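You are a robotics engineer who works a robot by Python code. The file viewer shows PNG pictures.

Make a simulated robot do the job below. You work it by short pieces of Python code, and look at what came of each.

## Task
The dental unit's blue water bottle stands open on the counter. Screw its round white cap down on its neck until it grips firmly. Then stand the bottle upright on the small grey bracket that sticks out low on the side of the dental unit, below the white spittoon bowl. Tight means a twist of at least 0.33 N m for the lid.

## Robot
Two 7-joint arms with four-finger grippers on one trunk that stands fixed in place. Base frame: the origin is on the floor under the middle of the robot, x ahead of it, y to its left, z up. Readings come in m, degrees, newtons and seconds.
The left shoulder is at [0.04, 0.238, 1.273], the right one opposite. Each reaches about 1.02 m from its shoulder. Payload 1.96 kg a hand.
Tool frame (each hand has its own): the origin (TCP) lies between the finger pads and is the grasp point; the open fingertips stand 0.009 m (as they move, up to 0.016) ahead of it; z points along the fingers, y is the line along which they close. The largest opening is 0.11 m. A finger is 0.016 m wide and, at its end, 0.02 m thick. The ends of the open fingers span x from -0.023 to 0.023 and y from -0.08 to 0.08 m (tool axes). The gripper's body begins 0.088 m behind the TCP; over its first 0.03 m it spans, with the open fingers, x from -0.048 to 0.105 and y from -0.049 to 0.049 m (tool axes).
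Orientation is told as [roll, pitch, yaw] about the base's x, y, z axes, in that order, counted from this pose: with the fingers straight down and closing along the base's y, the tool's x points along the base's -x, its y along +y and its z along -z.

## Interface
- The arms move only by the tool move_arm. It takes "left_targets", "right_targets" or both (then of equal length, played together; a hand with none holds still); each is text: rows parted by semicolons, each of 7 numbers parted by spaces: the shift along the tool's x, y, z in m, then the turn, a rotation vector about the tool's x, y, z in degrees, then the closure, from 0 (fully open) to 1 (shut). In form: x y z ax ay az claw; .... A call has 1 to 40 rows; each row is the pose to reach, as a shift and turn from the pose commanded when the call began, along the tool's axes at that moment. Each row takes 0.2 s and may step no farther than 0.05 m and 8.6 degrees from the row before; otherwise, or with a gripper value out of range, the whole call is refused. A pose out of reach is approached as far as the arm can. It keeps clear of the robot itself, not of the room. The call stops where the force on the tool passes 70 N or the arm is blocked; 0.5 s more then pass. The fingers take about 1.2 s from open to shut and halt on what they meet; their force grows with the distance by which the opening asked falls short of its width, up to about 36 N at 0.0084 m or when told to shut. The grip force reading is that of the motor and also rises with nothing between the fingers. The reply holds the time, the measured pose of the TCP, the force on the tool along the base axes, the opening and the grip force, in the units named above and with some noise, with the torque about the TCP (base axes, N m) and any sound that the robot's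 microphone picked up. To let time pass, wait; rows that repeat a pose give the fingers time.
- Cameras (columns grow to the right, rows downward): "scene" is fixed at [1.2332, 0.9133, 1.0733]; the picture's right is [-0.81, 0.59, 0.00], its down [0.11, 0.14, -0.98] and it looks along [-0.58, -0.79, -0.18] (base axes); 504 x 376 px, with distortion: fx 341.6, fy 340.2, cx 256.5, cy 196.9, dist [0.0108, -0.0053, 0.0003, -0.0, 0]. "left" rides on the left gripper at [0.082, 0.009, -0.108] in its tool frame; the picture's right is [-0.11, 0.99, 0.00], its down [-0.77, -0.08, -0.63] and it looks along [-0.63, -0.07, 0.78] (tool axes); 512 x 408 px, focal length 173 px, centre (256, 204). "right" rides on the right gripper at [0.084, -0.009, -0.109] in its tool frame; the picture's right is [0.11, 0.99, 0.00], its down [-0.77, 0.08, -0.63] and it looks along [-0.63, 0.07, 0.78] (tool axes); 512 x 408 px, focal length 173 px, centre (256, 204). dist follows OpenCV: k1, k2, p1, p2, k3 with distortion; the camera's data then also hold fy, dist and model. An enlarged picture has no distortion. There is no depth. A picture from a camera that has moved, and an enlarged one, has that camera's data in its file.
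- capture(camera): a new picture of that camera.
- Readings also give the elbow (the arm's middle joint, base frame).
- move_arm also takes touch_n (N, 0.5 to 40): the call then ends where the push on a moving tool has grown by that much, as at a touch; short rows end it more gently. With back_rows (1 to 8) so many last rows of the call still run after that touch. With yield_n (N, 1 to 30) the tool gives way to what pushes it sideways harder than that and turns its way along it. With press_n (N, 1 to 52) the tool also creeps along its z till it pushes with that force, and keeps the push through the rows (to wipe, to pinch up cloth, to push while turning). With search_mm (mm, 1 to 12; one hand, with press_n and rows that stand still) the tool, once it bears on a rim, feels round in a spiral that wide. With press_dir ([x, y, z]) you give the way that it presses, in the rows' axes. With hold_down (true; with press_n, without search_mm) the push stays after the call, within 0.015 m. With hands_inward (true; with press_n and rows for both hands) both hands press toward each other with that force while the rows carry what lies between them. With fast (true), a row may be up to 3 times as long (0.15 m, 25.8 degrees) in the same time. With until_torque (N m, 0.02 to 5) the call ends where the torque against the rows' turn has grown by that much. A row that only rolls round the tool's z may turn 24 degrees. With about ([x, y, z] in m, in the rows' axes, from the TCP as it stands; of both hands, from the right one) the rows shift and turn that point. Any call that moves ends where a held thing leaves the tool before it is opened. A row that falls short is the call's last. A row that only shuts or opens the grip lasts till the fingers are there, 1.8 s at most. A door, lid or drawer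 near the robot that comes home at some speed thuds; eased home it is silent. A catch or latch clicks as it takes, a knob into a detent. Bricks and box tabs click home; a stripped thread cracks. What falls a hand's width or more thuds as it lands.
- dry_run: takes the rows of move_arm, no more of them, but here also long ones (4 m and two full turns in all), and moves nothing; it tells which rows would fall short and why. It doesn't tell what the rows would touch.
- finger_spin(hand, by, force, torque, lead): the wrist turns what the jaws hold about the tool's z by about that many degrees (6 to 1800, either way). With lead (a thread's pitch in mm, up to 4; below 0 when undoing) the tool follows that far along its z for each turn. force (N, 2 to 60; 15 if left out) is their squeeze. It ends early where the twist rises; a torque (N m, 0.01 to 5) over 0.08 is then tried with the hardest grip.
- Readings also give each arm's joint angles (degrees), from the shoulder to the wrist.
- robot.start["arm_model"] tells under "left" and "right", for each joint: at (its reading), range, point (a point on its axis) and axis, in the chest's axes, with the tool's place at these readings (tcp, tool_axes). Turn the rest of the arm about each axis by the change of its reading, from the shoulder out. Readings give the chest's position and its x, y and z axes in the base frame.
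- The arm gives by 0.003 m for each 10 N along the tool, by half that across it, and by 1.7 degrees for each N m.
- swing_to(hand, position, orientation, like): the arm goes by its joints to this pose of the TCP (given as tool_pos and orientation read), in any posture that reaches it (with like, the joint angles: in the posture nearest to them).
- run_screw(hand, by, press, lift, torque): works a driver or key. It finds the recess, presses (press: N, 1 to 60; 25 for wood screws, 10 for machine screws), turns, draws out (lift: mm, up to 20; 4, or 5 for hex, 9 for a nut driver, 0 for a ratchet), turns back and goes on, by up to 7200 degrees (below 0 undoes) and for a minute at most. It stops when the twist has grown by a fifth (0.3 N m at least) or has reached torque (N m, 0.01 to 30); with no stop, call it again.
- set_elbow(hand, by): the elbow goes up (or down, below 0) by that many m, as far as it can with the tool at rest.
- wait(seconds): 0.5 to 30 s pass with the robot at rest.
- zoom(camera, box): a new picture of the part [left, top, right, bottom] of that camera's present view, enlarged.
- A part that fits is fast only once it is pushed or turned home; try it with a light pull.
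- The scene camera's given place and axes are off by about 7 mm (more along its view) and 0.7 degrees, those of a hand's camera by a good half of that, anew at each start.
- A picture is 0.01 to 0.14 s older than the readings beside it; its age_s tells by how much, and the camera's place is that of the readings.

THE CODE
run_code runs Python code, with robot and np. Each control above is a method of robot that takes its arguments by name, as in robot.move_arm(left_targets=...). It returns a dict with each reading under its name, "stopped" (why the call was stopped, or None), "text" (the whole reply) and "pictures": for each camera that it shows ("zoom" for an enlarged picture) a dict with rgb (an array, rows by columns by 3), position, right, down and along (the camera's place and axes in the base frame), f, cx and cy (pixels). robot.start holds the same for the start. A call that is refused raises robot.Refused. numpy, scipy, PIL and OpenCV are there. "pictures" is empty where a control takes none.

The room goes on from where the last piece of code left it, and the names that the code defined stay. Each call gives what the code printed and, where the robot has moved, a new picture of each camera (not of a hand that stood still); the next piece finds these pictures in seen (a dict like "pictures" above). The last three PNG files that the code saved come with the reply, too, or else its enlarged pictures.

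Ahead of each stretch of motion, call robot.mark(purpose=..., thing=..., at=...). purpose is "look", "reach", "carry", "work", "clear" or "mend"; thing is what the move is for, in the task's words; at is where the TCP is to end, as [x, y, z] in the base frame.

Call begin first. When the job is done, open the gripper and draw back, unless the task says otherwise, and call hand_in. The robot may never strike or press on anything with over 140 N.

Request:
begin()

```text
The code runs in /workdir/runs/start0.
time: 0.0
left_tool_pos: [0.4009, 0.1967, 1.2573]
left_orientation: [-0.1, -0.1, 4.8]
left_contact_force: [0.3, 1.3, 0.9]
left_torque: [0.0, 0.01, -0.02]
left_opening: 0.11
left_finger_force: 0.1
left_joint angles: [113.1, 45.1, -80.7, 126.7, -104.5, 124.3, -133.0]
left_elbow: [0.3469, 0.5272, 1.4115]
right_tool_pos: [0.4302, -0.1234, 1.2629]
right_orientation: [0.2, 0.1, 4.7]
right_contact_force: [-0.1, 0.7, 0.7]
right_torque: [-0.03, 0.0, 0.0]
right_opening: 0.11
right_finger_force: 0.1
right_joint angles: [104.6, 32.7, -71.3, 119.7, -115.2, 134.5, -142.1]
right_elbow: [0.418, -0.4501, 1.3821]
chest position: [-0.0002, -0.001, 1.2734]
chest axes: [[1.0, 0.0, 0.0], [0.0, 1.0, 0.0], [0.0, 0.0, 1.0]]
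at 0 s; pictures: scene, right, left
```

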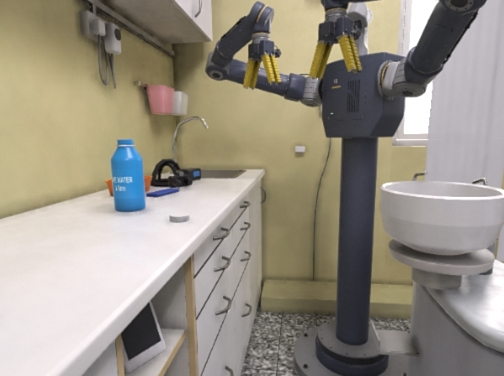

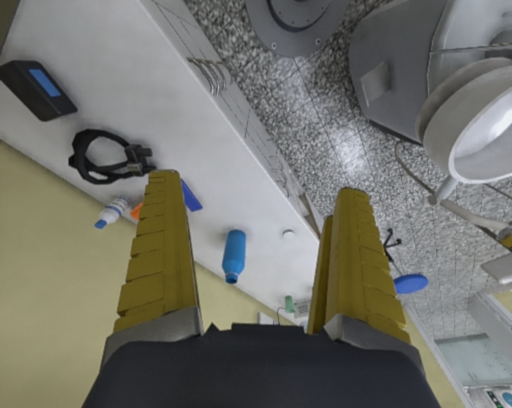

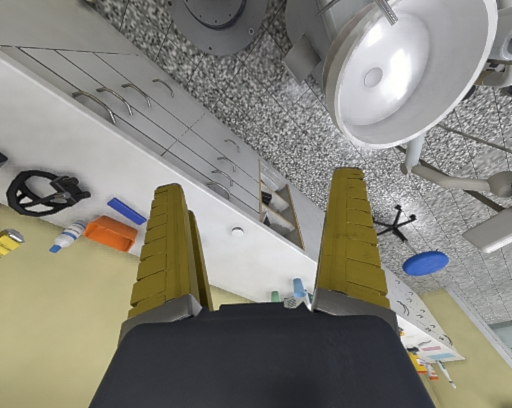

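```python
import json
print(robot.start.keys())
print(robot.start['arm_model'])
for k,p in robot.start['pictures'].items():
    print(k,{a:b for a,b in p.items() if a!='rgb'})
from PIL import Image
r=robot.zoom(camera='scene',box=[90,120,220,240])
print(r['text']); print({a:b for a,b in r['pictures']['zoom'].items() if a!='rgb'}, r['pictures']['zoom']['rgb'].shape)
Z1=r['pictures']['zoom']
r=robot.zoom(camera='right',box=[200,200,320,300]);Z2=r['pictures']['zoom']
r=robot.zoom(camera='right',box=[330,30,450,130]);Z3=r['pictures']['zoom']
```

```text
dict_keys(['stopped', 'text', 'time', 'left_tool_pos', 'left_orientation', 'left_contact_force', 'left_torque', 'left_opening', 'left_finger_force', 'left_joint angles', 'left_elbow', 'right_tool_pos', 'right_orientation', 'right_contact_force', 'right_torque', 'right_opening', 'right_finger_force', 'right_joint angles', 'right_elbow', 'chest position', 'chest axes', 'pictures', 'arm_model'])
{'left': {'at': [113.13, 45.09, -80.67, 126.69, -104.53, 124.31, -133.05], 'range': [[-66.0, 170.0], [-23.0, 147.0], [-147.0, 147.0], [2.0, 144.0], [-164.0, 164.0], [-164.0, 164.0], [-172.0, 172.0]], 'point': [[0.04, 0.1611, 0.0], [0.04, 0.2383, 0.0], [0.1262, 0.3323, 0.0368], [0.3464, 0.5287, 0.1367], [0.3835, 0.4258, 0.1716], [0.4014, 0.1965, 0.2122], [0.4013, 0.1964, 0.1572]], 'axis': [[0.0, -1.0, 0.0], [-0.3928, 0.0, 0.9196], [-0.6492, -0.7083, -0.2773], [0.4932, -0.1144, -0.8623], [-0.0764, 0.9818, -0.174], [0.581, 0.6431, 0.4989], [0.0005, 0.0015, 1.0]], 'slides': [False, False, False, False, False, False, False], 'tcp': [0.4012, 0.1961, -0.0156], 'tool_axes': [[-0.9964, -0.0843, 0.0006], [-0.0843, 0.9964, -0.0015], [-0.0005, -0.0015, -1.0]]}, 'right': {'at': [104.64, 32.67, -71.31, 119.66, -115.21, 134.48, -142.05], 'range': [[-66.0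, 170.0], [-23.0, 147.0], [-147.0, 147.0], [2.0, 144.0], [-164.0, 164.0], [-164.0, 164.0], [-172.0, 172.0]], 'point': [[0.04, -0.1611, 0.0], [0.04, -0.2383, 0.0], [0.1481, -0.31, 0.0283], [0.4141, -0.4508, 0.1087], [0.4395, -0.3477, 0.1524], [0.4293, -0.1235, 0.217], [0.4293, -0.1234, 0.162]], 'axis': [[0.0, -1.0, 0.0], [0.2528, 0.0, -0.9675], [0.8145, -0.5397, 0.2128], [-0.4068, -0.2697, 0.8728], [-0.0435, 0.96, 0.2764], [-0.5866, 0.638, -0.4988], [-0.001, 0.0012, -1.0]], 'slides': [False, False, False, False, False, False, False], 'tcp': [0.4291, -0.1232, -0.0109], 'tool_axes': [[-0.9967, -0.0811, 0.0009], [-0.0811, 0.9967, 0.0013], [-0.001, 0.0012, -1.0]]}}
scene {'position': array([1.2332, 0.9133, 1.0733]), 'right': array([-0.8076,  0.5898,  0.    ]), 'down': array([ 0.1055,  0.1444, -0.9839]), 'along': array([-0.5803, -0.7945, -0.1788]), 'f': 341.6, 'cx': 256.5, 'cy': 196.9, 'fy': 340.2, 'dist': array([ 0.0108, -0.0053,  0.0003, -0.    ,  0.    ]), 'model': 'radial', 'age_s': 0.075}
right {'position': array([ 0.3463, -0.1403,  1.3706]), 'right': array([-0.1873,  0.9823,  0.0012]), 'down': array([0.7639, 0.1449, 0.6288]), 'along': array([ 0.6175,  0.1187, -0.7775]), 'f': 173.0, 'cx': 256.0, 'cy': 204.0, 'age_s': 0.021}
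left {'position': array([0.3182, 0.1981, 1.3649]), 'right': array([ 0.0226,  0.9998, -0.0015]), 'down': array([ 0.7777, -0.0167,  0.6284]), 'along': array([ 0.6283, -0.0154, -0.7778]), 'f': 173.0, 'cx': 256.0, 'cy': 204.0, 'age_s': 0.033}
3.13 times; it has an f, cx and cy of its own
{'position': array([1.2332, 0.9133, 1.0733]), 'right': array([-0.8076,  0.5898,  0.    ]), 'down': array([ 0.1055,  0.1444, -0.9839]), 'along': array([-0.5803, -0.7945, -0.1788]), 'f': 1068.0, 'cx': 568.7, 'cy': 241.1, 'age_s': 0.075} (376, 504, 3)
at 0 s; pictures: 002_zoom.png, 003_zoom.png, 004_zoom.png
```

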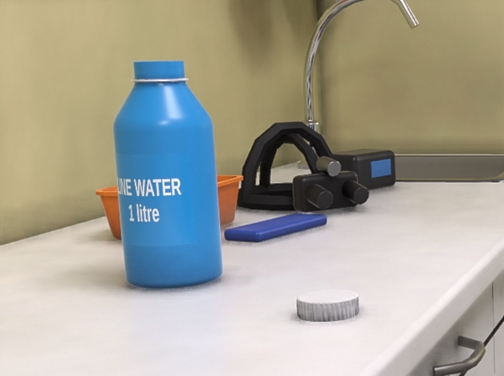

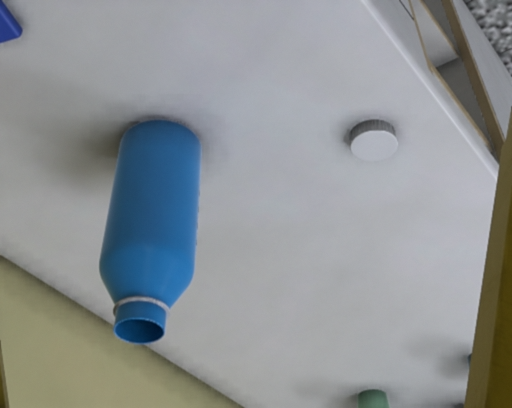

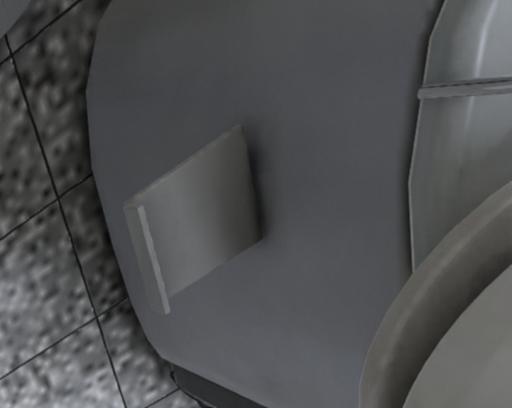

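```python
r=robot.zoom(camera='scene',box=[350,300,450,376]);Z4=r['pictures']['zoom']
r=robot.zoom(camera='left',box=[265,20,345,100]);Z5=r['pictures']['zoom']
r=robot.zoom(camera='left',box=[200,200,280,264]);Z6=r['pictures']['zoom']
for z in (Z1,Z2,Z3,Z4,Z5,Z6): print({a:b for a,b in z.items() if a!='rgb'}, z['rgb'].shape)
```

```text
{'position': array([1.2332, 0.9133, 1.0733]), 'right': array([-0.8076,  0.5898,  0.    ]), 'down': array([ 0.1055,  0.1444, -0.9839]), 'along': array([-0.5803, -0.7945, -0.1788]), 'f': 1068.0, 'cx': 568.7, 'cy': 241.1, 'age_s': 0.075} (376, 504, 3)
{'position': array([ 0.3463, -0.1403,  1.3706]), 'right': array([-0.1873,  0.9823,  0.0012]), 'down': array([0.7639, 0.1449, 0.6288]), 'along': array([ 0.6175,  0.1187, -0.7775]), 'f': 705.8, 'cx': 239.7, 'cy': 16.3, 'age_s': 0.021} (408, 512, 3)
{'position': array([ 0.3463, -0.1403,  1.3706]), 'right': array([-0.1873,  0.9823,  0.0012]), 'down': array([0.7639, 0.1449, 0.6288]), 'along': array([ 0.6175,  0.1187, -0.7775]), 'f': 705.8, 'cx': -290.7, 'cy': 709.9, 'age_s': 0.021} (408, 512, 3)
{'position': array([1.2332, 0.9133, 1.0733]), 'right': array([-0.8076,  0.5898,  0.    ]), 'down': array([ 0.1055,  0.1444, -0.9839]), 'along': array([-0.5803, -0.7945, -0.1788]), 'f': 1690.5, 'cx': -455.6, 'cy': -510.3, 'age_s': 0.075} (376, 504, 3)
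{'position': array([0.3182, 0.1981, 1.3649]), 'right': array([ 0.0226,  0.9998, -0.0015]), 'down': array([ 0.7777, -0.0167,  0.6284]), 'along': array([ 0.6283, -0.0154, -0.7778]), 'f': 882.2, 'cx': 6.1, 'cy': 938.4, 'age_s': 0.033} (408, 512, 3)
{'position': array([0.3182, 0.1981, 1.3649]), 'right': array([ 0.0226,  0.9998, -0.0015]), 'down': array([ 0.7777, -0.0167,  0.6284]), 'along': array([ 0.6283, -0.0154, -0.7778]), 'f': 1102.7, 'cx': 358.0, 'cy': 25.5, 'age_s': 0.033} (408, 512, 3)
at 0 s; pictures: 005_zoom.png, 006_zoom.png, 007_zoom.png
```

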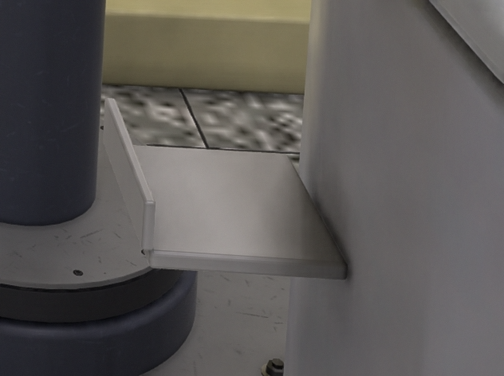

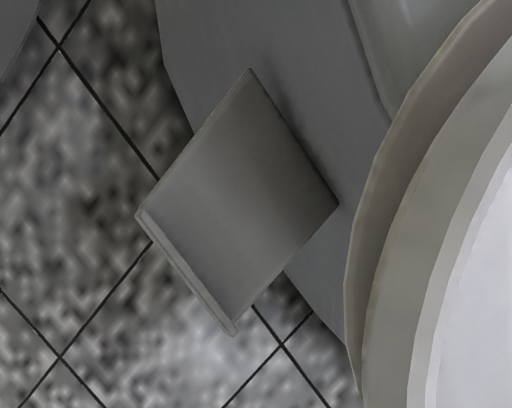

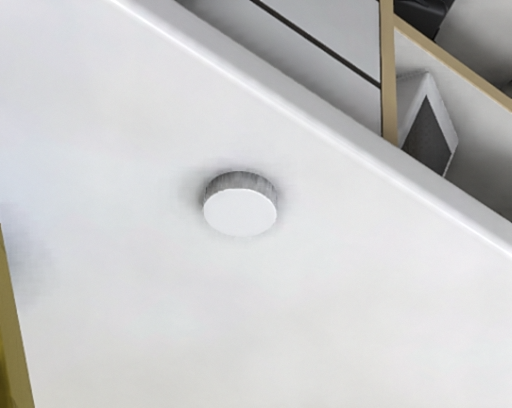

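```python
def ray(p,u,v):
    d=p['along']+p['right']*(u-p['cx'])/p['f']+p['down']*(v-p['cy'])/p.get('fy',p['f'])
    return np.array(p['position']),d/np.linalg.norm(d)
def tri(*obs):
    A=np.zeros((3,3));b=np.zeros(3);rs=[]
    for p,u,v in obs:
        o,d=ray(p,u,v);M=np.eye(3)-np.outer(d,d);A+=M;b+=M@o;rs.append((o,M))
    x=np.linalg.solve(A,b)
    return x.round(4),[round(float(np.linalg.norm(M@(x-o))),4) for o,M in rs]
def proj(p,x):
    d=np.array(x)-p['position'];z=d@p['along']
    return np.array([p['cx']+p['f']*(d@p['right'])/z,p['cy']+p.get('fy',p['f'])*(d@p['down'])/z])
def onz(p,u,v,z):
    o,d=ray(p,u,v);return (o+d*(z-o[2])/d[2]).round(4)
print('cap top',tri((Z1,327.5,296),(Z2,374,145.5),(Z6,240,212)))
print('cap top hands',tri((Z2,374,145.5),(Z6,240,212)))
print('bottle top',tri((Z1,159,62),(Z2,139,331)))
print('bottle bottom',tri((Z1,174,279),(Z2,160,145)))
# bracket corners
print('wall near(+x)',tri((Z4,345,264),(Z3,263,237),(Z5,338,203)))
print('wall far',tri((Z4,288,155),(Z3,241,125),(Z5,251,68)))
print('lip top near',tri((Z4,150,203),(Z3,167,312),(Z5,234,335)))
print('lip top far',tri((Z4,110,99),(Z3,139,207),(Z5,138,213)))
S=robot.start['pictures']
Image.fromarray(S['scene']['rgb']).resize((1512,1128),Image.LANCZOS).save('s.png')
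Image.fromarray(S['left']['rgb']).resize((1536,1224),Image.LANCZOS).save('l.png')
Image.fromarray(S['right']['rgb']).resize((1536,1224),Image.LANCZOS).save('r.png')
```

```text
cap top (array([0.8859, 0.1062, 0.8704]), [0.0032, 0.0047, 0.0066])
cap top hands (array([0.8788, 0.1062, 0.8749]), [0.0052, 0.0052])
bottle top (array([ 0.9514, -0.1134,  1.0621]), [0.0027, 0.0027])
bottle bottom (array([ 0.95  , -0.1136,  0.8557]), [0.0004, 0.0004])
wall near(+x) (array([0.3137, 0.4654, 0.4447]), [0.0043, 0.0056, 0.0044])
wall far (array([0.234 , 0.3825, 0.4442]), [0.004, 0.0039, 0.0033])
lip top near (array([0.397 , 0.3877, 0.475 ]), [0.0037, 0.0049, 0.0041])
lip top far (array([0.3161, 0.3022, 0.4752]), [0.0042, 0.0053, 0.0042])
at 0 s; pictures: s.png, l.png, r.png
```

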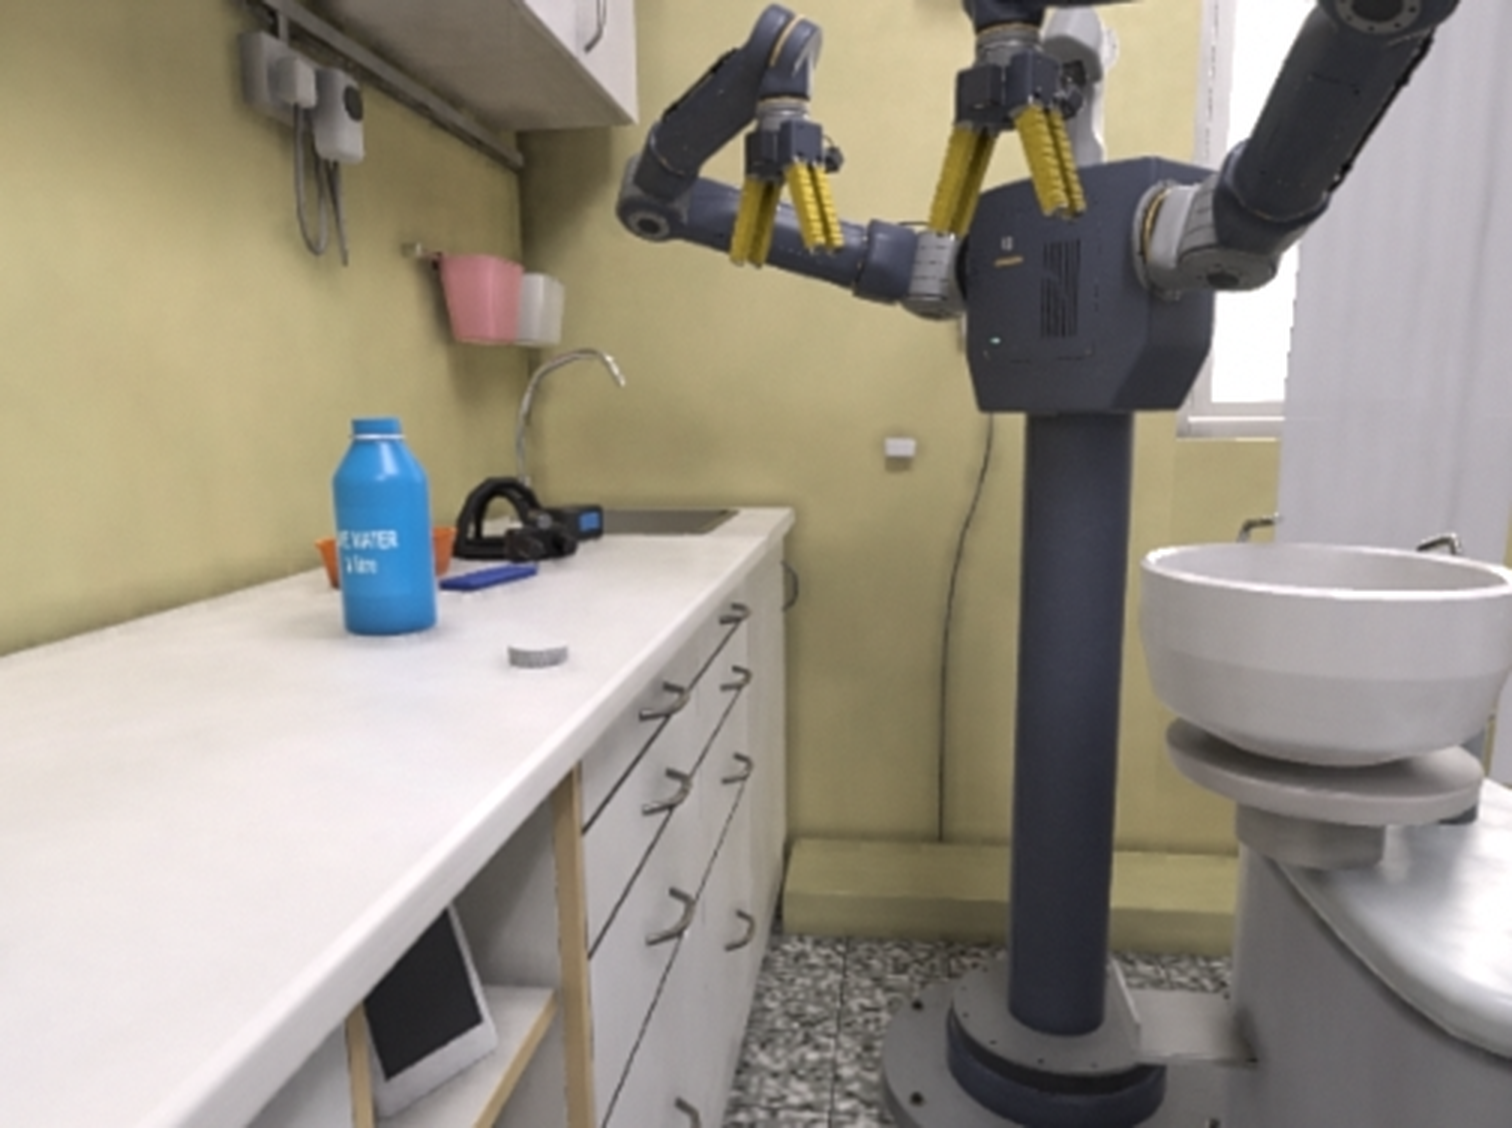

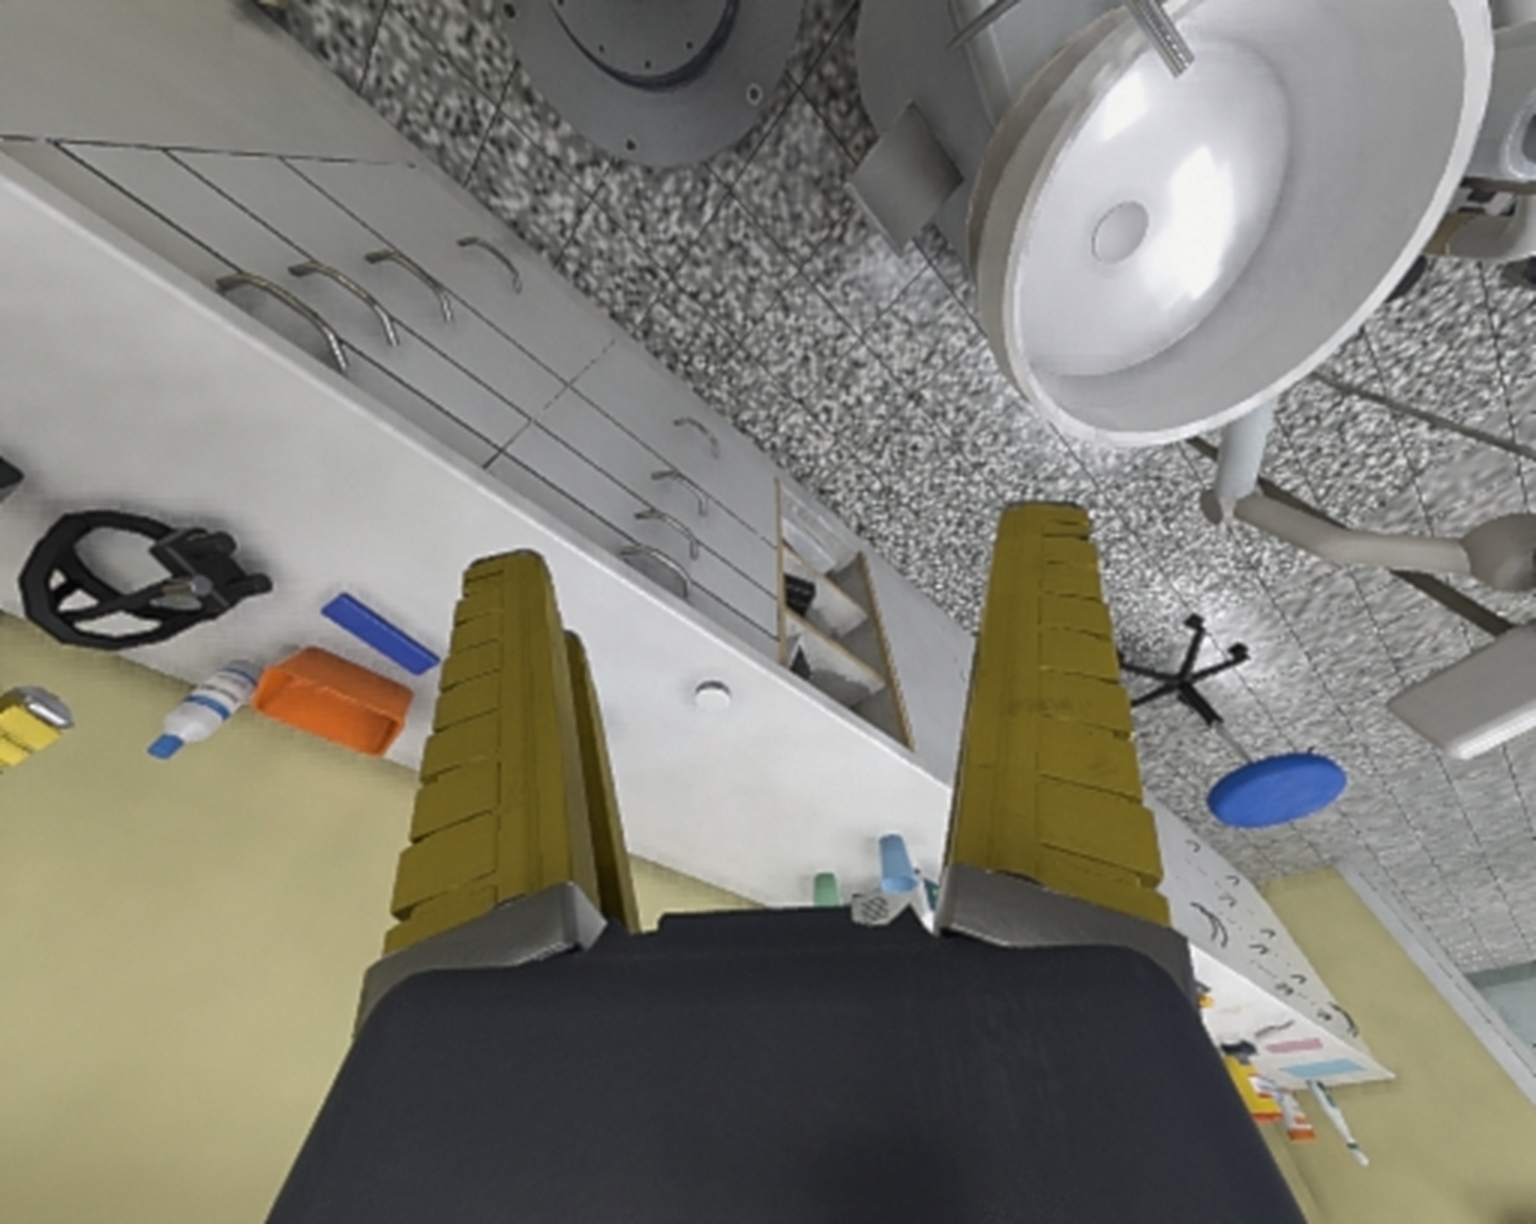

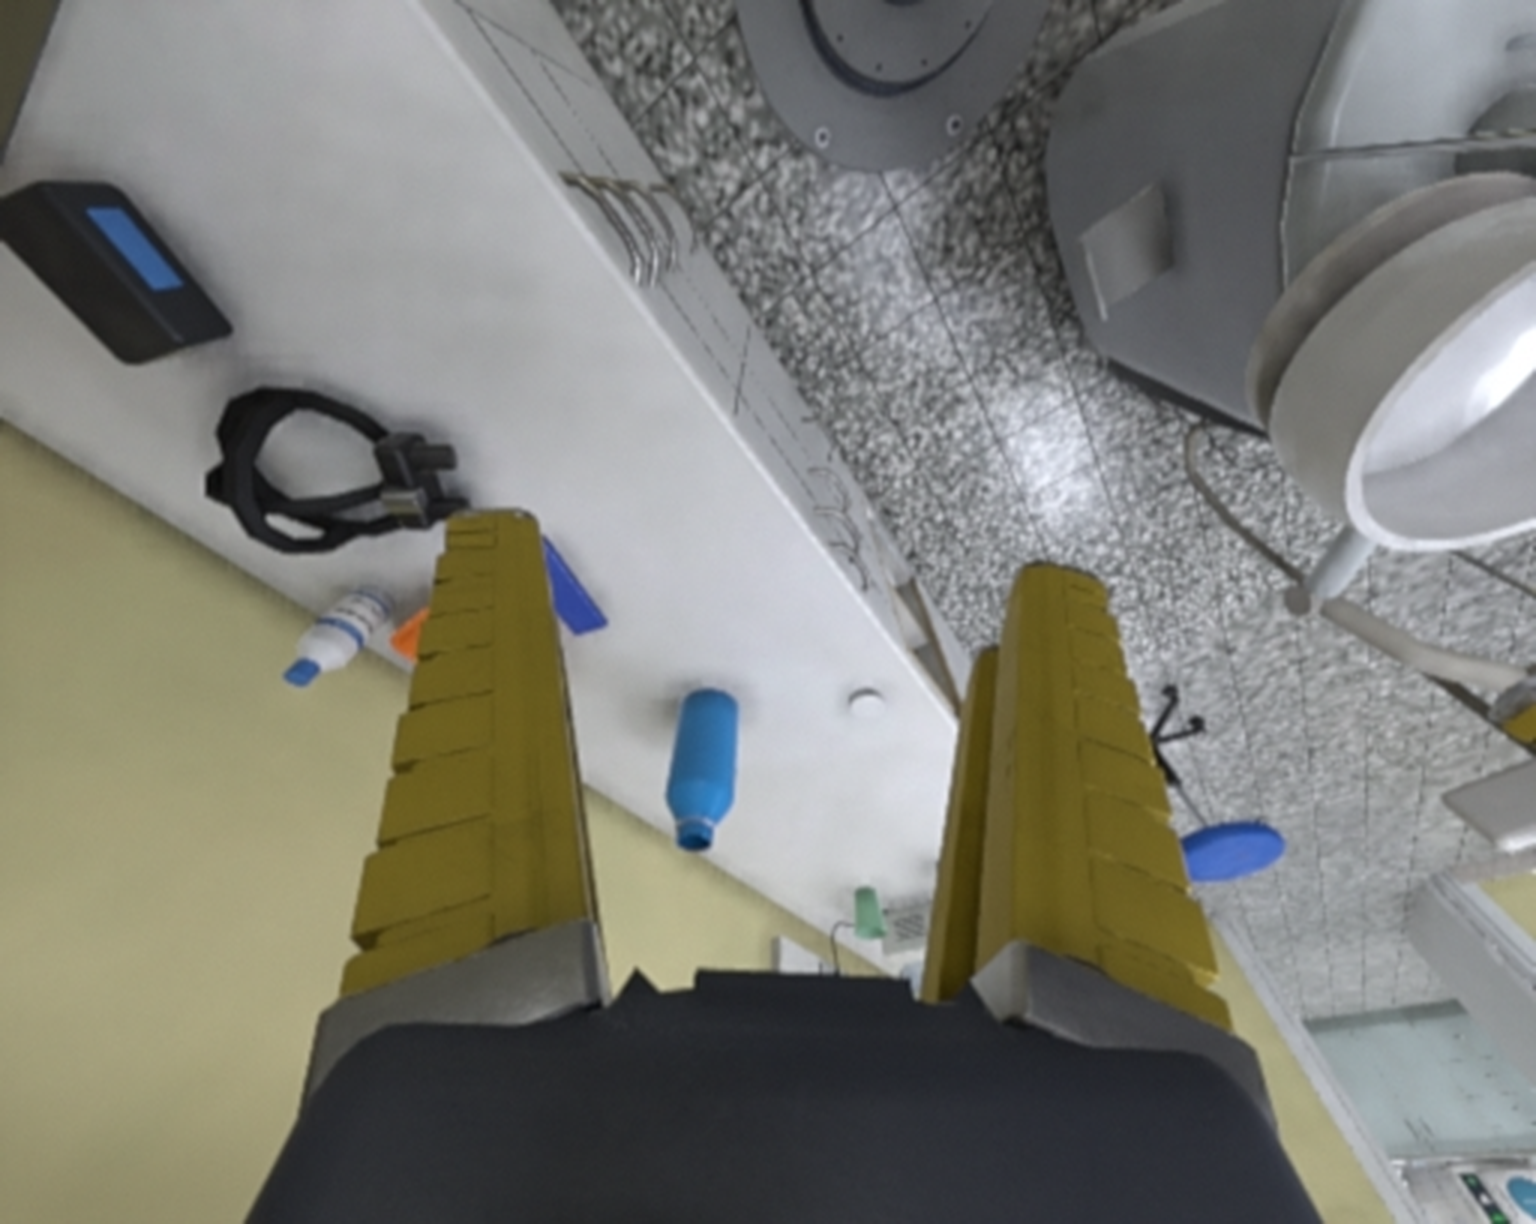

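```python
from scipy.optimize import least_squares
from scipy.spatial.transform import Rotation as Rot
def s3(u,v): return ((u+0.5)/3-0.5+0.5,(v+0.5)/3-0.5+0.5)
Sc,L0,R0=S['scene'],S['left'],S['right']
def fitcircle(obs,x0):
    def res(x):
        out=[]
        t=np.linspace(0,2*np.pi,1440)
        P=np.c_[x[0]+x[3]*np.cos(t),x[1]+x[3]*np.sin(t),np.full_like(t,x[2])]
        for p,pts in obs:
            d=P-p['position'];z=d@p['along']
            uv=np.c_[p['cx']+p['f']*(d@p['right'])/z,p['cy']+p.get('fy',p['f'])*(d@p['down'])/z]
            for q in pts:
                i=np.argmin(((uv[:-1]-q)**2).sum(1));tt=uv[i+1]-uv[i];tt/=np.linalg.norm(tt)
                e=np.array(q)-uv[i];out.append(tt[0]*e[1]-tt[1]*e[0])
        return np.array(out)
    s=least_squares(res,x0,diff_step=1e-4);return s.x.round(4),np.abs(s.fun).max()
print('bowl rim',fitcircle([(L0,[s3(*q) for q in [(1000,300),(1030,400),(1130,446),(1270,400),(1400,280),(1490,80),(1050,165)]]),(R0,[s3(*q) for q in [(1345,490),(1380,545),(1450,551),(1420,365),(1520,275)]]),(Sc,[s3(*q) for q in [(1141,563),(1300,543),(1350,597)]])],[0.45,0.55,0.9,0.16]))
print('plate',fitcircle([(L0,[s3(*q) for q in [(968,240),(990,140),(1060,50)]]),(R0,[s3(*q) for q in [(1247,380),(1300,275),(1400,200),(1500,172)]]),(Sc,[s3(*q) for q in [(1166,735),(1482,772),(1350,800),(1250,785)]])],[0.45,0.55,0.75,0.13]))
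for q in [(410,0),(730,420),(950,715)]: print('edge R',onz(R0,*s3(*q),0.855))
for q in [(0,165),(480,480),(940,790)]: print('edge L',onz(L0,*s3(*q),0.855))
for q in [(0,418),(590,790),(850,955)]: print('wall R',onz(R0,*s3(*q),0.855))
print('blue thing',onz(R0,*s3(605,622),0.86),onz(L0,*s3(438,660),0.86),onz(L0,*s3(345,593),0.86))
print('loupes',onz(R0,*s3(460,505),0.88),onz(R0,*s3(455,455),0.88))
print('orange',onz(L0,*s3(412,692),0.9),onz(L0,*s3(310,648),0.86))
print('unit top edge',tri((Sc,*s3(1285,870)),(R0,*s3(1283,280))))
print('faucet',tri((Sc,*s3(1458,550)),(L0,*s3(1185,70))))
r=robot.zoom(camera='scene',box=[360,150,504,376]);Z7=r['pictures']['zoom']
r=robot.zoom(camera='right',box=[215,255,255,290]);Z8=r['pictures']['zoom']
r=robot.zoom(camera='scene',box=[195,0,395,110]);Z9=r['pictures']['zoom']
```

```text
bowl rim (array([0.3576, 0.5004, 0.9415, 0.1367]), np.float64(3.1815364175975978))
plate (array([0.3515, 0.546 , 0.7329, 0.1497]), np.float64(13.35712637727675))
edge R [ 0.2942 -0.3876  0.855 ]
edge R [ 0.5246 -0.1432  0.855 ]
edge R [0.9033 0.2498 0.855 ]
edge L [ 0.2895 -0.3751  0.855 ]
edge L [ 0.5463 -0.1096  0.855 ]
edge L [1.1375 0.4803 0.855 ]
wall R [ 0.6564 -0.8462  0.855 ]
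wall R [ 1.2132 -0.294   0.855 ]
wall R [1.9072 0.389  0.855 ]
blue thing [ 0.8078 -0.2644  0.86  ] [ 0.801  -0.2601  0.86  ] [ 0.6861 -0.3256  0.86  ]
loupes [ 0.6555 -0.4069  0.88  ] [ 0.5997 -0.4021  0.88  ]
orange [ 0.8202 -0.2829  0.9   ] [ 0.7754 -0.421   0.86  ]
unit top edge (array([0.3127, 0.4752, 0.6441]), [0.0022, 0.0022])
faucet (array([0.2446, 0.5077, 0.9208]), [0.0558, 0.0558])
at 0 s; pictures: 008_zoom.png, 009_zoom.png, 010_zoom.png
```

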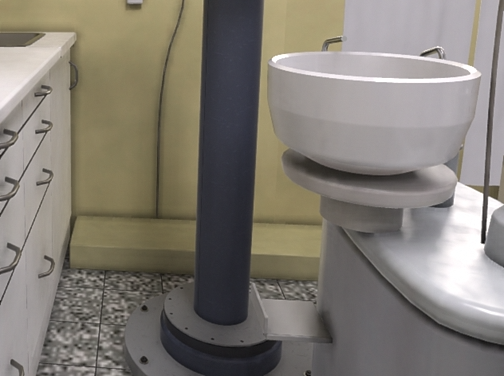

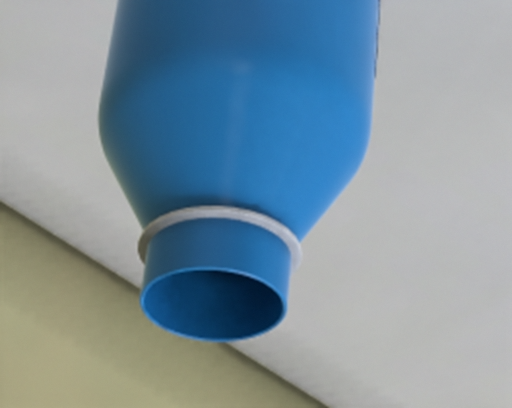

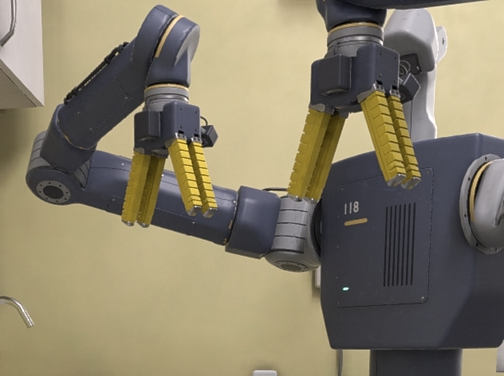

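```python
ZB_L=robot.zoom(camera='left',box=[310,0,510,160])['pictures']['zoom']
ZB_R=robot.zoom(camera='right',box=[352,50,512,195])['pictures']['zoom']
ZB_S=robot.zoom(camera='scene',box=[364,170,504,295])['pictures']['zoom']
def up(p,name,k=2):
    im=Image.fromarray(p['rgb']);im.resize((im.width*k,im.height*k),Image.LANCZOS).save(name)
up(ZB_L,'a.png');up(ZB_R,'b.png');up(ZB_S,'c.png')
```

```text
at 0 s; pictures: a.png, b.png, c.png
```

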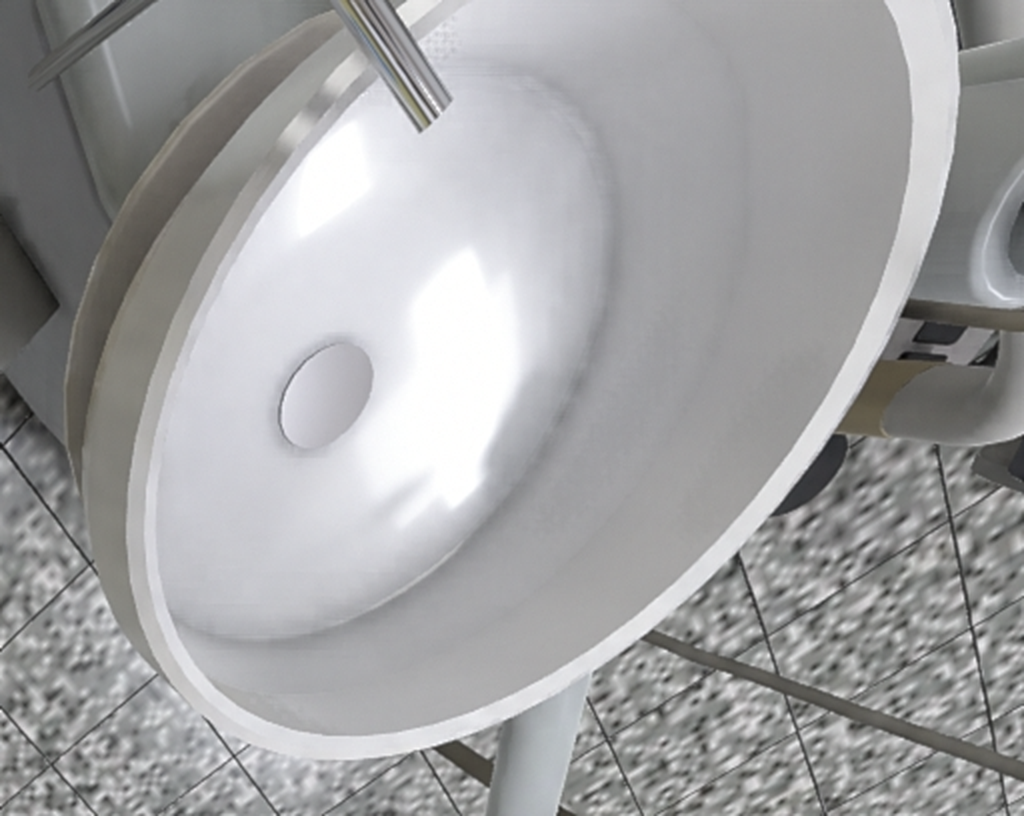

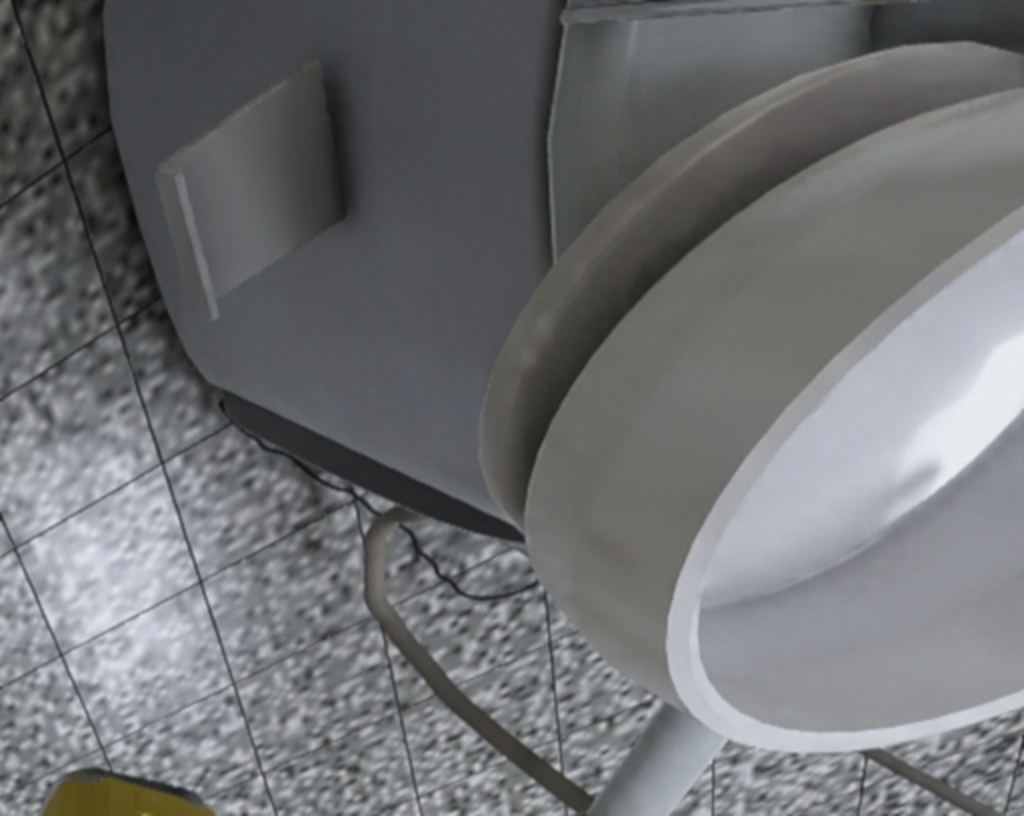

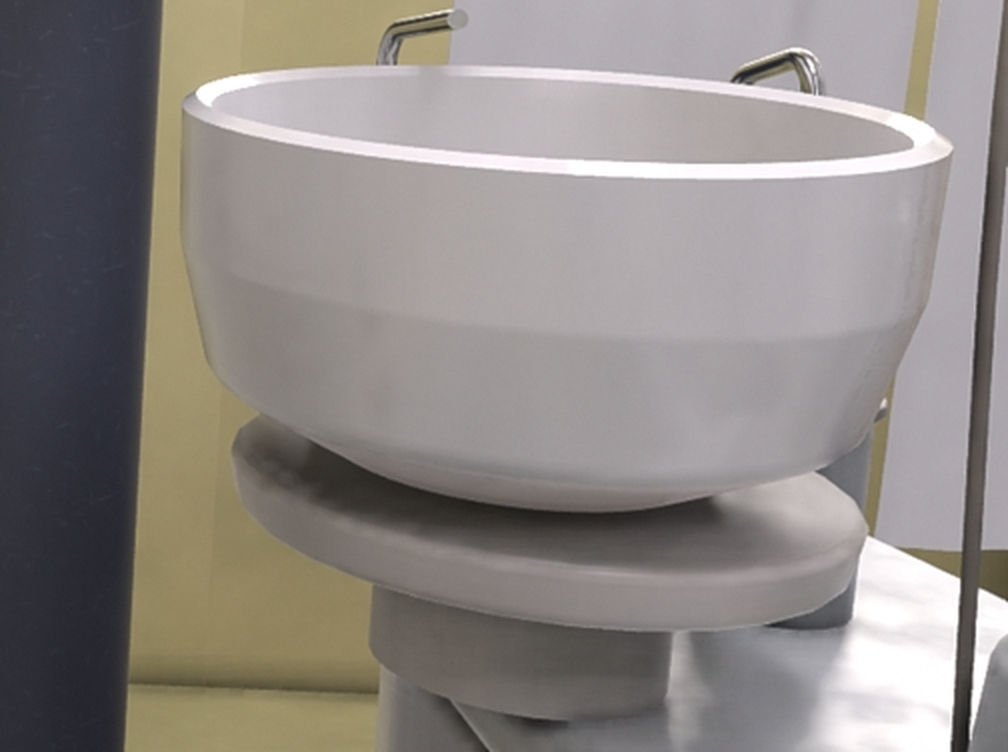

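```python
h=lambda L:[(u/2,v/2) for u,v in L]
print('bowl',fitcircle([(ZB_L,h([(127,510),(160,665),(240,738),(350,759),(520,715),(700,587),(850,405),(940,205),(958,70),(235,205),(160,355)])),(ZB_R,h([(667,645),(700,720),(820,752),(1000,712),(715,500),(830,360),(1000,222)])),(ZB_S,h([(182,105),(952,148),(700,179),(400,160)]))],[0.36,0.5,0.94,0.137]))
print('plate',fitcircle([(ZB_L,h([(65,380),(100,250),(180,125),(300,25)])),(ZB_R,h([(480,450),(520,315),(660,160),(800,75),(965,42)])),(ZB_S,h([(232,450),(868,530),(650,588),(400,550)]))],[0.36,0.5,0.8,0.12]))
print('faucet tip',tri((ZB_S,458/2,18/2),(ZB_L,437/2,115/2)))
print('faucet tip2',tri((ZB_S,738/2,80/2),(ZB_L,437/2,115/2)))
print('unit top edge',tri((ZB_L,55/2,70/2),(ZB_R,568/2,15/2)))
AM=robot.start['arm_model'];CH=np.array(robot.start['chest position'])
def fk(hand,q):
    m=AM[hand];T=np.eye(4);pts=[]
    for i in range(7):
        p=np.array(m['point'][i]);a=np.array(m['axis'][i]);a=a/np.linalg.norm(a)
        pts.append(T[:3,:3]@p+T[:3,3]+CH)
        R=Rot.from_rotvec(a*np.radians(q[i]-m['at'][i])).as_matrix()
        M=np.eye(4);M[:3,:3]=R;M[:3,3]=p-R@p;T=T@M
    return T[:3,:3]@np.array(m['tcp'])+T[:3,3]+CH, T[:3,:3]@np.array(m['tool_axes']).T, np.array(pts)
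R00=np.diag([-1.,1,-1])
def o2R(o): return Rot.from_euler('xyz',o,degrees=True).as_matrix()@R00
def R2o(R): return Rot.from_matrix(R@R00).as_euler('xyz',degrees=True)
for hd in ('left','right'):
    p,R,pts=fk(hd,robot.start[hd+'_joint angles']);print(p,R2o(R),robot.start[hd+'_orientation'])
def Raz(az,tilt,roll=0):
    # fingers tilt from straight down toward azimuth az; roll about tool z
    return Rot.from_euler('z',az,degrees=True).as_matrix()@Rot.from_euler('y',-tilt,degrees=True).as_matrix()@R00@Rot.from_euler('z',roll,degrees=True).as_matrix()
print(Raz(0,90).round(2))
def rel(p0,R0_,p,R,c):
    d=R0_.T@(np.array(p)-p0);rv=Rot.from_matrix(R0_.T@R).as_rotvec(degrees=True)
    return ' '.join(f'{x:.5f}' for x in [*d,*rv,c])
CMD={hd:(np.array(robot.start[hd+'_tool_pos']),o2R(robot.start[hd+'_orientation'])) for hd in ('left','right')}
for tilt in (0,20,25,30,35):
    r=robot.dry_run(left_targets=rel(*CMD['left'],[0.885,0.106,0.87],Raz(-9,tilt),0));print(tilt,r['text'])
```

```text
bowl (array([0.3553, 0.4998, 0.94  , 0.1379]), np.float64(9.686752458640155))
plate (array([0.3345, 0.4996, 0.7729, 0.1226]), np.float64(2.5610878461088524))
faucet tip (array([0.2729, 0.4179, 0.9682]), [0.0028, 0.0028])
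faucet tip2 (array([0.2485, 0.4895, 0.9255]), [0.042, 0.042])
unit top edge (array([0.2187, 0.3731, 0.6798]), [0.0024, 0.0024])
[0.40086015 0.19518731 1.25743819] [-0.06600114  0.10697065  4.88464962] [-0.1, -0.1, 4.8]
[ 0.42868133 -0.12445288  1.26220653] [0.06498578 0.09854336 4.7026494 ] [0.2, 0.1, 4.7]
[[-0.  0.  1.]
 [ 0.  1.  0.]
 [-1.  0. -0.]]
0 left hand would fall short: row 1 (row 1: joint 7 at its end (1 is at the shoulder); short by 0.158 m and 4.0 degrees; no clear posture reaches the last pose from here)
20 left hand would fall short: row 1 (row 1: joint 7 at its end (1 is at the shoulder); short by 0.041 m and 2.0 degrees; no clear posture reaches the last pose from here; it does with the tool turned by [-5.0, -30.0, 0.0] degrees about the base axes)
25 left hand would fall short: row 1 (row 1: joint 7 at its end (1 is at the shoulder); short by 0.009 m and 0.0 degrees; another posture of the arm reaches the last pose)
30 every row is in reach
35 every row is in reach
at 0 s; pictures: scene
```

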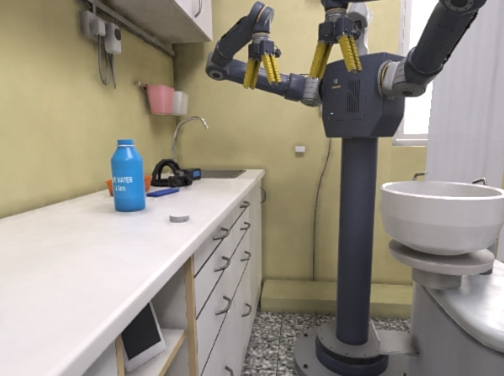

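```python
for tilt in (45,55,60,70,80,90):
    r=robot.dry_run(right_targets=rel(*CMD['right'],[0.951,-0.113,0.97],Raz(8,tilt),0));print('R grasp',tilt,r['text'])
for tilt in (45,55,65,75):
  for az in (66,90):
    r=robot.dry_run(right_targets=rel(*CMD['right'],[0.55,0.1,0.95],Raz(45,tilt),0)+';'+rel(*CMD['right'],[0.315,0.384,0.565],Raz(az,tilt),0));print('R place',tilt,az,r['text'])
for tilt,z in ((50,0.65),(60,0.65),(60,0.565),(75,0.565),(90,0.565)):
  for az in (46,70,90,110,135):
    r=robot.dry_run(left_targets=rel(*CMD['left'],[0.5,0.2,0.95],Raz(az/2,tilt),0)+';'+rel(*CMD['left'],[0.315,0.384,z],Raz(az,tilt),0));print('L place',tilt,z,az,r['text'])
```

```text
R grasp 45 every row is in reach
R grasp 55 every row is in reach
R grasp 60 every row is in reach
R grasp 70 right hand would fall short: row 1 (row 1: joint 5 at its end (1 is at the shoulder); short by 0.095 m and 11.0 degrees; another posture of the arm reaches the last pose)
R grasp 80 right hand would fall short: row 1 (row 1: joint 5 at its end (1 is at the shoulder); short by 0.177 m and 24.0 degrees; another posture of the arm reaches the last pose)
R grasp 90 right hand would fall short: row 1 (row 1: joint 5 at its end (1 is at the shoulder); short by 0.23 m and 35.0 degrees; another posture of the arm reaches the last pose)
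R place 45 66 right hand would fall short: row 1, 2 (row 1: joint 5 at its end (1 is at the shoulder); short by 0.024 m and 4.0 degrees; no clear posture reaches the last pose from here)
R place 45 90 right hand would fall short: row 1, 2 (row 1: joint 5 at its end (1 is at the shoulder); short by 0.024 m and 4.0 degrees; no clear posture reaches the last pose from here)
R place 55 66 right hand would fall short: row 1, 2 (row 1: joint 5 at its end (1 is at the shoulder); short by 0.09 m and 15.0 degrees; no clear posture reaches the last pose from here)
R place 55 90 right hand would fall short: row 1, 2 (row 1: joint 5 at its end (1 is at the shoulder); short by 0.09 m and 15.0 degrees; no clear posture reaches the last pose from here)
R place 65 66 right hand would fall short: row 1, 2 (row 1: joint 5 at its end (1 is at the shoulder); short by 0.131 m and 25.0 degrees; no clear posture reaches the last pose from here)
R place 65 90 right hand would fall short: row 1, 2 (row 1: joint 5 at its end (1 is at the shoulder); short by 0.131 m and 25.0 degrees; no clear posture reaches the last pose from here)
R place 75 66 right hand would fall short: row 1, 2 (row 1: joint 5 at its end (1 is at the shoulder); short by 0.162 m and 34.0 degrees; no clear posture reaches the last pose from here)
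R place 75 90 right hand would fall short: row 1, 2 (row 1: joint 5 at its end (1 is at the shoulder); short by 0.162 m and 34.0 degrees; no clear posture reaches the last pose from here)
L place 50 0.65 46 left hand would fall short: row 1, 2 (row 1: joint 3, 5 at its end (1 is at the shoulder); short by 0.053 m and 9.0 degrees; another posture of the arm reaches the last pose)
L place 50 0.65 70 left hand would fall short: row 2 (row 2: joint 3, 5 at its end (1 is at the shoulder); short by 0.4 m and 36.0 degrees; another posture of the arm reaches the last pose)
L place 50 0.65 90 every row is in reach
L place 50 0.65 110 every row is in reach
L place 50 0.65 135 every row is in reach
L place 60 0.65 46 left hand would fall short: row 1, 2 (row 1: joint 4 at its end (1 is at the shoulder); short by 0.178 m and 34.0 degrees; another posture of the arm reaches the last pose)
L place 60 0.65 70 left hand would fall short: row 1, 2 (row 1: joint 3, 5 at its end (1 is at the shoulder); short by 0.045 m and 9.0 degrees; another posture of the arm reaches the last pose)
L place 60 0.65 90 left hand would fall short: row 2 (row 2: joint 3, 5 at its end (1 is at the shoulder); short by 0.349 m and 41.0 degrees; another posture of the arm reaches the last pose)
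L place 60 0.65 110 every row is in reach
L place 60 0.65 135 every row is in reach
L place 60 0.565 46 left hand would fall short: row 1, 2 (row 1: joint 4 at its end (1 is at the shoulder); short by 0.178 m and 34.0 degrees; another posture of the arm reaches the last pose)
L place 60 0.565 70 left hand would fall short: row 1, 2 (row 1: joint 3, 5 at its end (1 is at the shoulder); short by 0.045 m and 9.0 degrees; another posture of the arm reaches the last pose)
L place 60 0.565 90 left hand would fall short: row 2 (row 2: joint 3, 5 at its end (1 is at the shoulder); short by 0.431 m and 44.0 degrees; another posture of the arm reaches the last pose)
L place 60 0.565 110 every row is in reach
L place 60 0.565 135 every row is in reach
L place 75 0.565 46 left hand would fall short: row 1, 2 (row 1: joint 4 at its end (1 is at the shoulder); short by 0.212 m and 51.0 degrees; another posture of the arm reaches the last pose)
L place 75 0.565 70 left hand would fall short: row 1, 2 (row 1: joint 4 at its end (1 is at the shoulder); short by 0.2 m and 50.0 degrees; another posture of the arm reaches the last pose)
L place 75 0.565 90 left hand would fall short: row 1, 2 (row 1: joint 3, 5 at its end (1 is at the shoulder); short by 0.051 m and 13.0 degrees; another posture of the arm reaches the last pose)
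L place 75 0.565 110 left hand would fall short: row 1, 2 (row 1: joint 3, 5 at its end (1 is at the shoulder); short by 0.011 m and 3.0 degrees; another posture of the arm reaches the last pose)
L place 75 0.565 135 every row is in reach
L place 90 0.565 46 left hand would fall short: row 1, 2 (row 1: joint 4 at its end (1 is at the shoulder); short by 0.231 m and 65.0 degrees; another posture of the arm reaches the last pose)
L place 90 0.565 70 left hand would fall short: row 1, 2 (row 1: joint 4 at its end (1 is at the shoulder); short by 0.224 m and 65.0 degrees; another posture of the arm reaches the last pose)
L place 90 0.565 90 left hand would fall short: row 1, 2 (row 1: joint 4 at its end (1 is at the shoulder); short by 0.213 m and 63.0 degrees; another posture of the arm reaches the last pose)
L place 90 0.565 110 left hand would fall short: row 1, 2 (row 1: joint 3, 5 at its end (1 is at the shoulder); short by 0.062 m and 20.0 degrees; no clear posture reaches the last pose from here; it does with the tool turned by [-20.0, -7.0, -21.0] degrees about the base axes)
L place 90 0.565 135 left hand would fall short: row 1, 2 (row 1: joint 3, 5 at its end (1 is at the shoulder); short by 0.034 m and 11.0 degrees; no clear posture reaches the last pose from here; it does with the tool turned by [-15.0, -15.0, -21.0] degrees about the base axes)
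at 0 s; pictures: scene
```

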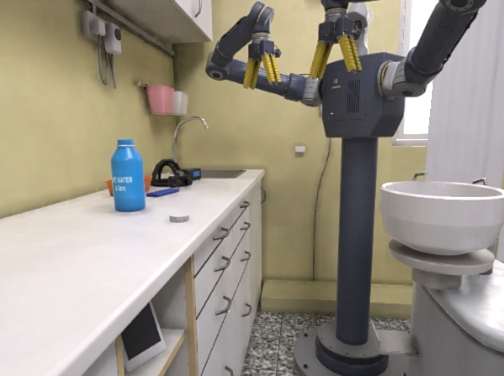

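```python
def swivel(hand,pts):
    s,e,w=pts[1],pts[3],pts[5];n=(w-s)/np.linalg.norm(w-s)
    dn=np.array([0,0,-1.]);u=dn-n*(dn@n);u/=np.linalg.norm(u);v=np.cross(n,u)*(1 if hand=='left' else -1)
    return np.degrees(np.arctan2((e-s)@v,(e-s)@u))  # 0 = elbow down, 90 = outward
def ik(hand,p,R,sw,q0):
    rg=np.array(AM[hand]['range'])
    def res(q):
        pp,RR,pts=fk(hand,q)
        return np.r_[(pp-p)*100,Rot.from_matrix(RR@R.T).as_rotvec()*30,((swivel(hand,pts)-sw+180)%360-180)*0.02]
    s=least_squares(res,np.clip(q0,rg[:,0]+.1,rg[:,1]-.1),bounds=(rg[:,0],rg[:,1]),max_nfev=60)
    return s.x,np.linalg.norm(s.fun)
for hd in ('left','right'): print(hd,swivel(hd,fk(hd,robot.start[hd+'_joint angles'])[2]))
def fam(name,hand,p,R,sws=(20,50,80,110)):
    print(name)
    for sw in sws:
        sols=[]
        for w in ([-100,100,-100],[60,100,60],[-60,-100,60],[100,-100,-100],[-100,80,100],[100,-80,100]):
            q,e=ik(hand,np.array(p),R,sw,np.array([70,20,-50,60]+w,float))
            if e<0.05 and not any(np.abs(q-s).max()<3 for s in sols): sols.append(q)
        print('  sw',sw,[s.round().astype(int).tolist() for s in sols], fk(hand,sols[0])[2][3].round(2) if sols else '')
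import time;t=time.time()
for roll in (0,180):
    fam(f'R1 {roll}','right',[0.951,-0.113,0.975],Raz(15,85,roll))
    fam(f'R2 {roll}','right',[0.70,-0.07,0.975],Raz(55,85,roll))
print(time.time()-t)
# finger geometry
camR=dict(position=np.array([0.084,-0.009,-0.109]),f=173,cx=256,cy=204)
RR=CMD['right'][1]
for k in ('right','down','along'): camR[k]=RR.T@R0[k]
for q in [(540,520),(568,720),(597,920),(447,515),(345,970),(1022,570),(1020,940),(1100,575),(1218,980)]:
    o,d=ray(camR,*s3(*q));print(q,(o+d*(0.023-o[0])/d[0]).round(4))
```

```text
left 86.74868062651699
right 81.71238266333741
R1 0
  sw 20 [[49, 3, -22, 47, 26, -9, -2]] [ 0.4  -0.25  1.01]
  sw 50 [[56, 11, -51, 47, -35, -12, 88], [56, 11, -51, 47, 139, 12, -98]] [ 0.41 -0.3   1.04]
  sw 80 [[65, 15, -82, 47, -42, -23, 128], [65, 15, -82, 47, 127, 23, -64]] [ 0.44 -0.32  1.1 ]
  sw 110 [[76, 14, -113, 47, -32, -34, 153], [76, 14, -113, 47, 130, 34, -44]] [ 0.46 -0.31  1.15]
R2 0
  sw 20 [[25, 13, -14, 92, -116, 55, 112], [25, 13, -14, 92, 94, -55, -39]] [ 0.25 -0.33  0.89]
  sw 50 [[34, 30, -41, 92, -91, 27, 122], [34, 30, -41, 92, 103, -27, -44]] [ 0.28 -0.44  0.96]
  sw 80 [[53, 40, -76, 92, -162, -7, -133], [53, 40, -76, 92, 15, 7, 44]] [ 0.33 -0.5   1.06]
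  sw 110 [[78, 38, -115, 92, 79, 31, -16]] [ 0.4  -0.49  1.18]
R1 180
  sw 20 [[49, 3, -23, 47, -159, 9, -7]] [ 0.4  -0.25  1.01]
  sw 50 [[56, 11, -51, 47, 139, 12, 82], [56, 11, -51, 47, -35, -12, -92]] [ 0.41 -0.3   1.04]
  sw 80 [[65, 15, -82, 47, 127, 23, 116], [65, 15, -82, 47, -42, -23, -52]] [ 0.44 -0.32  1.1 ]
  sw 110 [[76, 14, -113, 47, 130, 34, 136], [76, 14, -113, 47, -32, -34, -27]] [ 0.46 -0.31  1.15]
R2 180
  sw 20 [[25, 13, -14, 92, -116, 55, -68], [25, 13, -14, 92, 94, -55, 141]] [ 0.25 -0.33  0.89]
  sw 50 [[34, 30, -41, 92, -91, 27, -58], [34, 30, -41, 92, 103, -27, 136]] [ 0.28 -0.44  0.96]
  sw 80 [[53, 40, -76, 92, 15, 7, -136], [53, 40, -76, 92, -162, -7, 47]] [ 0.33 -0.5   1.07]
  sw 110 [[77, 38, -115, 92, -85, -31, 0]] [ 0.4  -0.49  1.18]
2.933765172958374
(540, 520) [ 0.023  -0.0528 -0.0083]
(568, 720) [ 0.023  -0.0311 -0.0616]
(597, 920) [ 0.023  -0.0205 -0.0871]
(447, 515) [ 0.023  -0.0718 -0.0098]
(345, 970) [ 0.023  -0.0426 -0.0924]
(1022, 570) [ 0.023   0.0559 -0.0105]
(1020, 940) [ 0.023   0.0255 -0.0873]
(1100, 575) [ 0.023   0.0752 -0.0095]
(1218, 980) [ 0.023   0.0467 -0.0903]
at 0 s; pictures: none, as the robot has not moved
```

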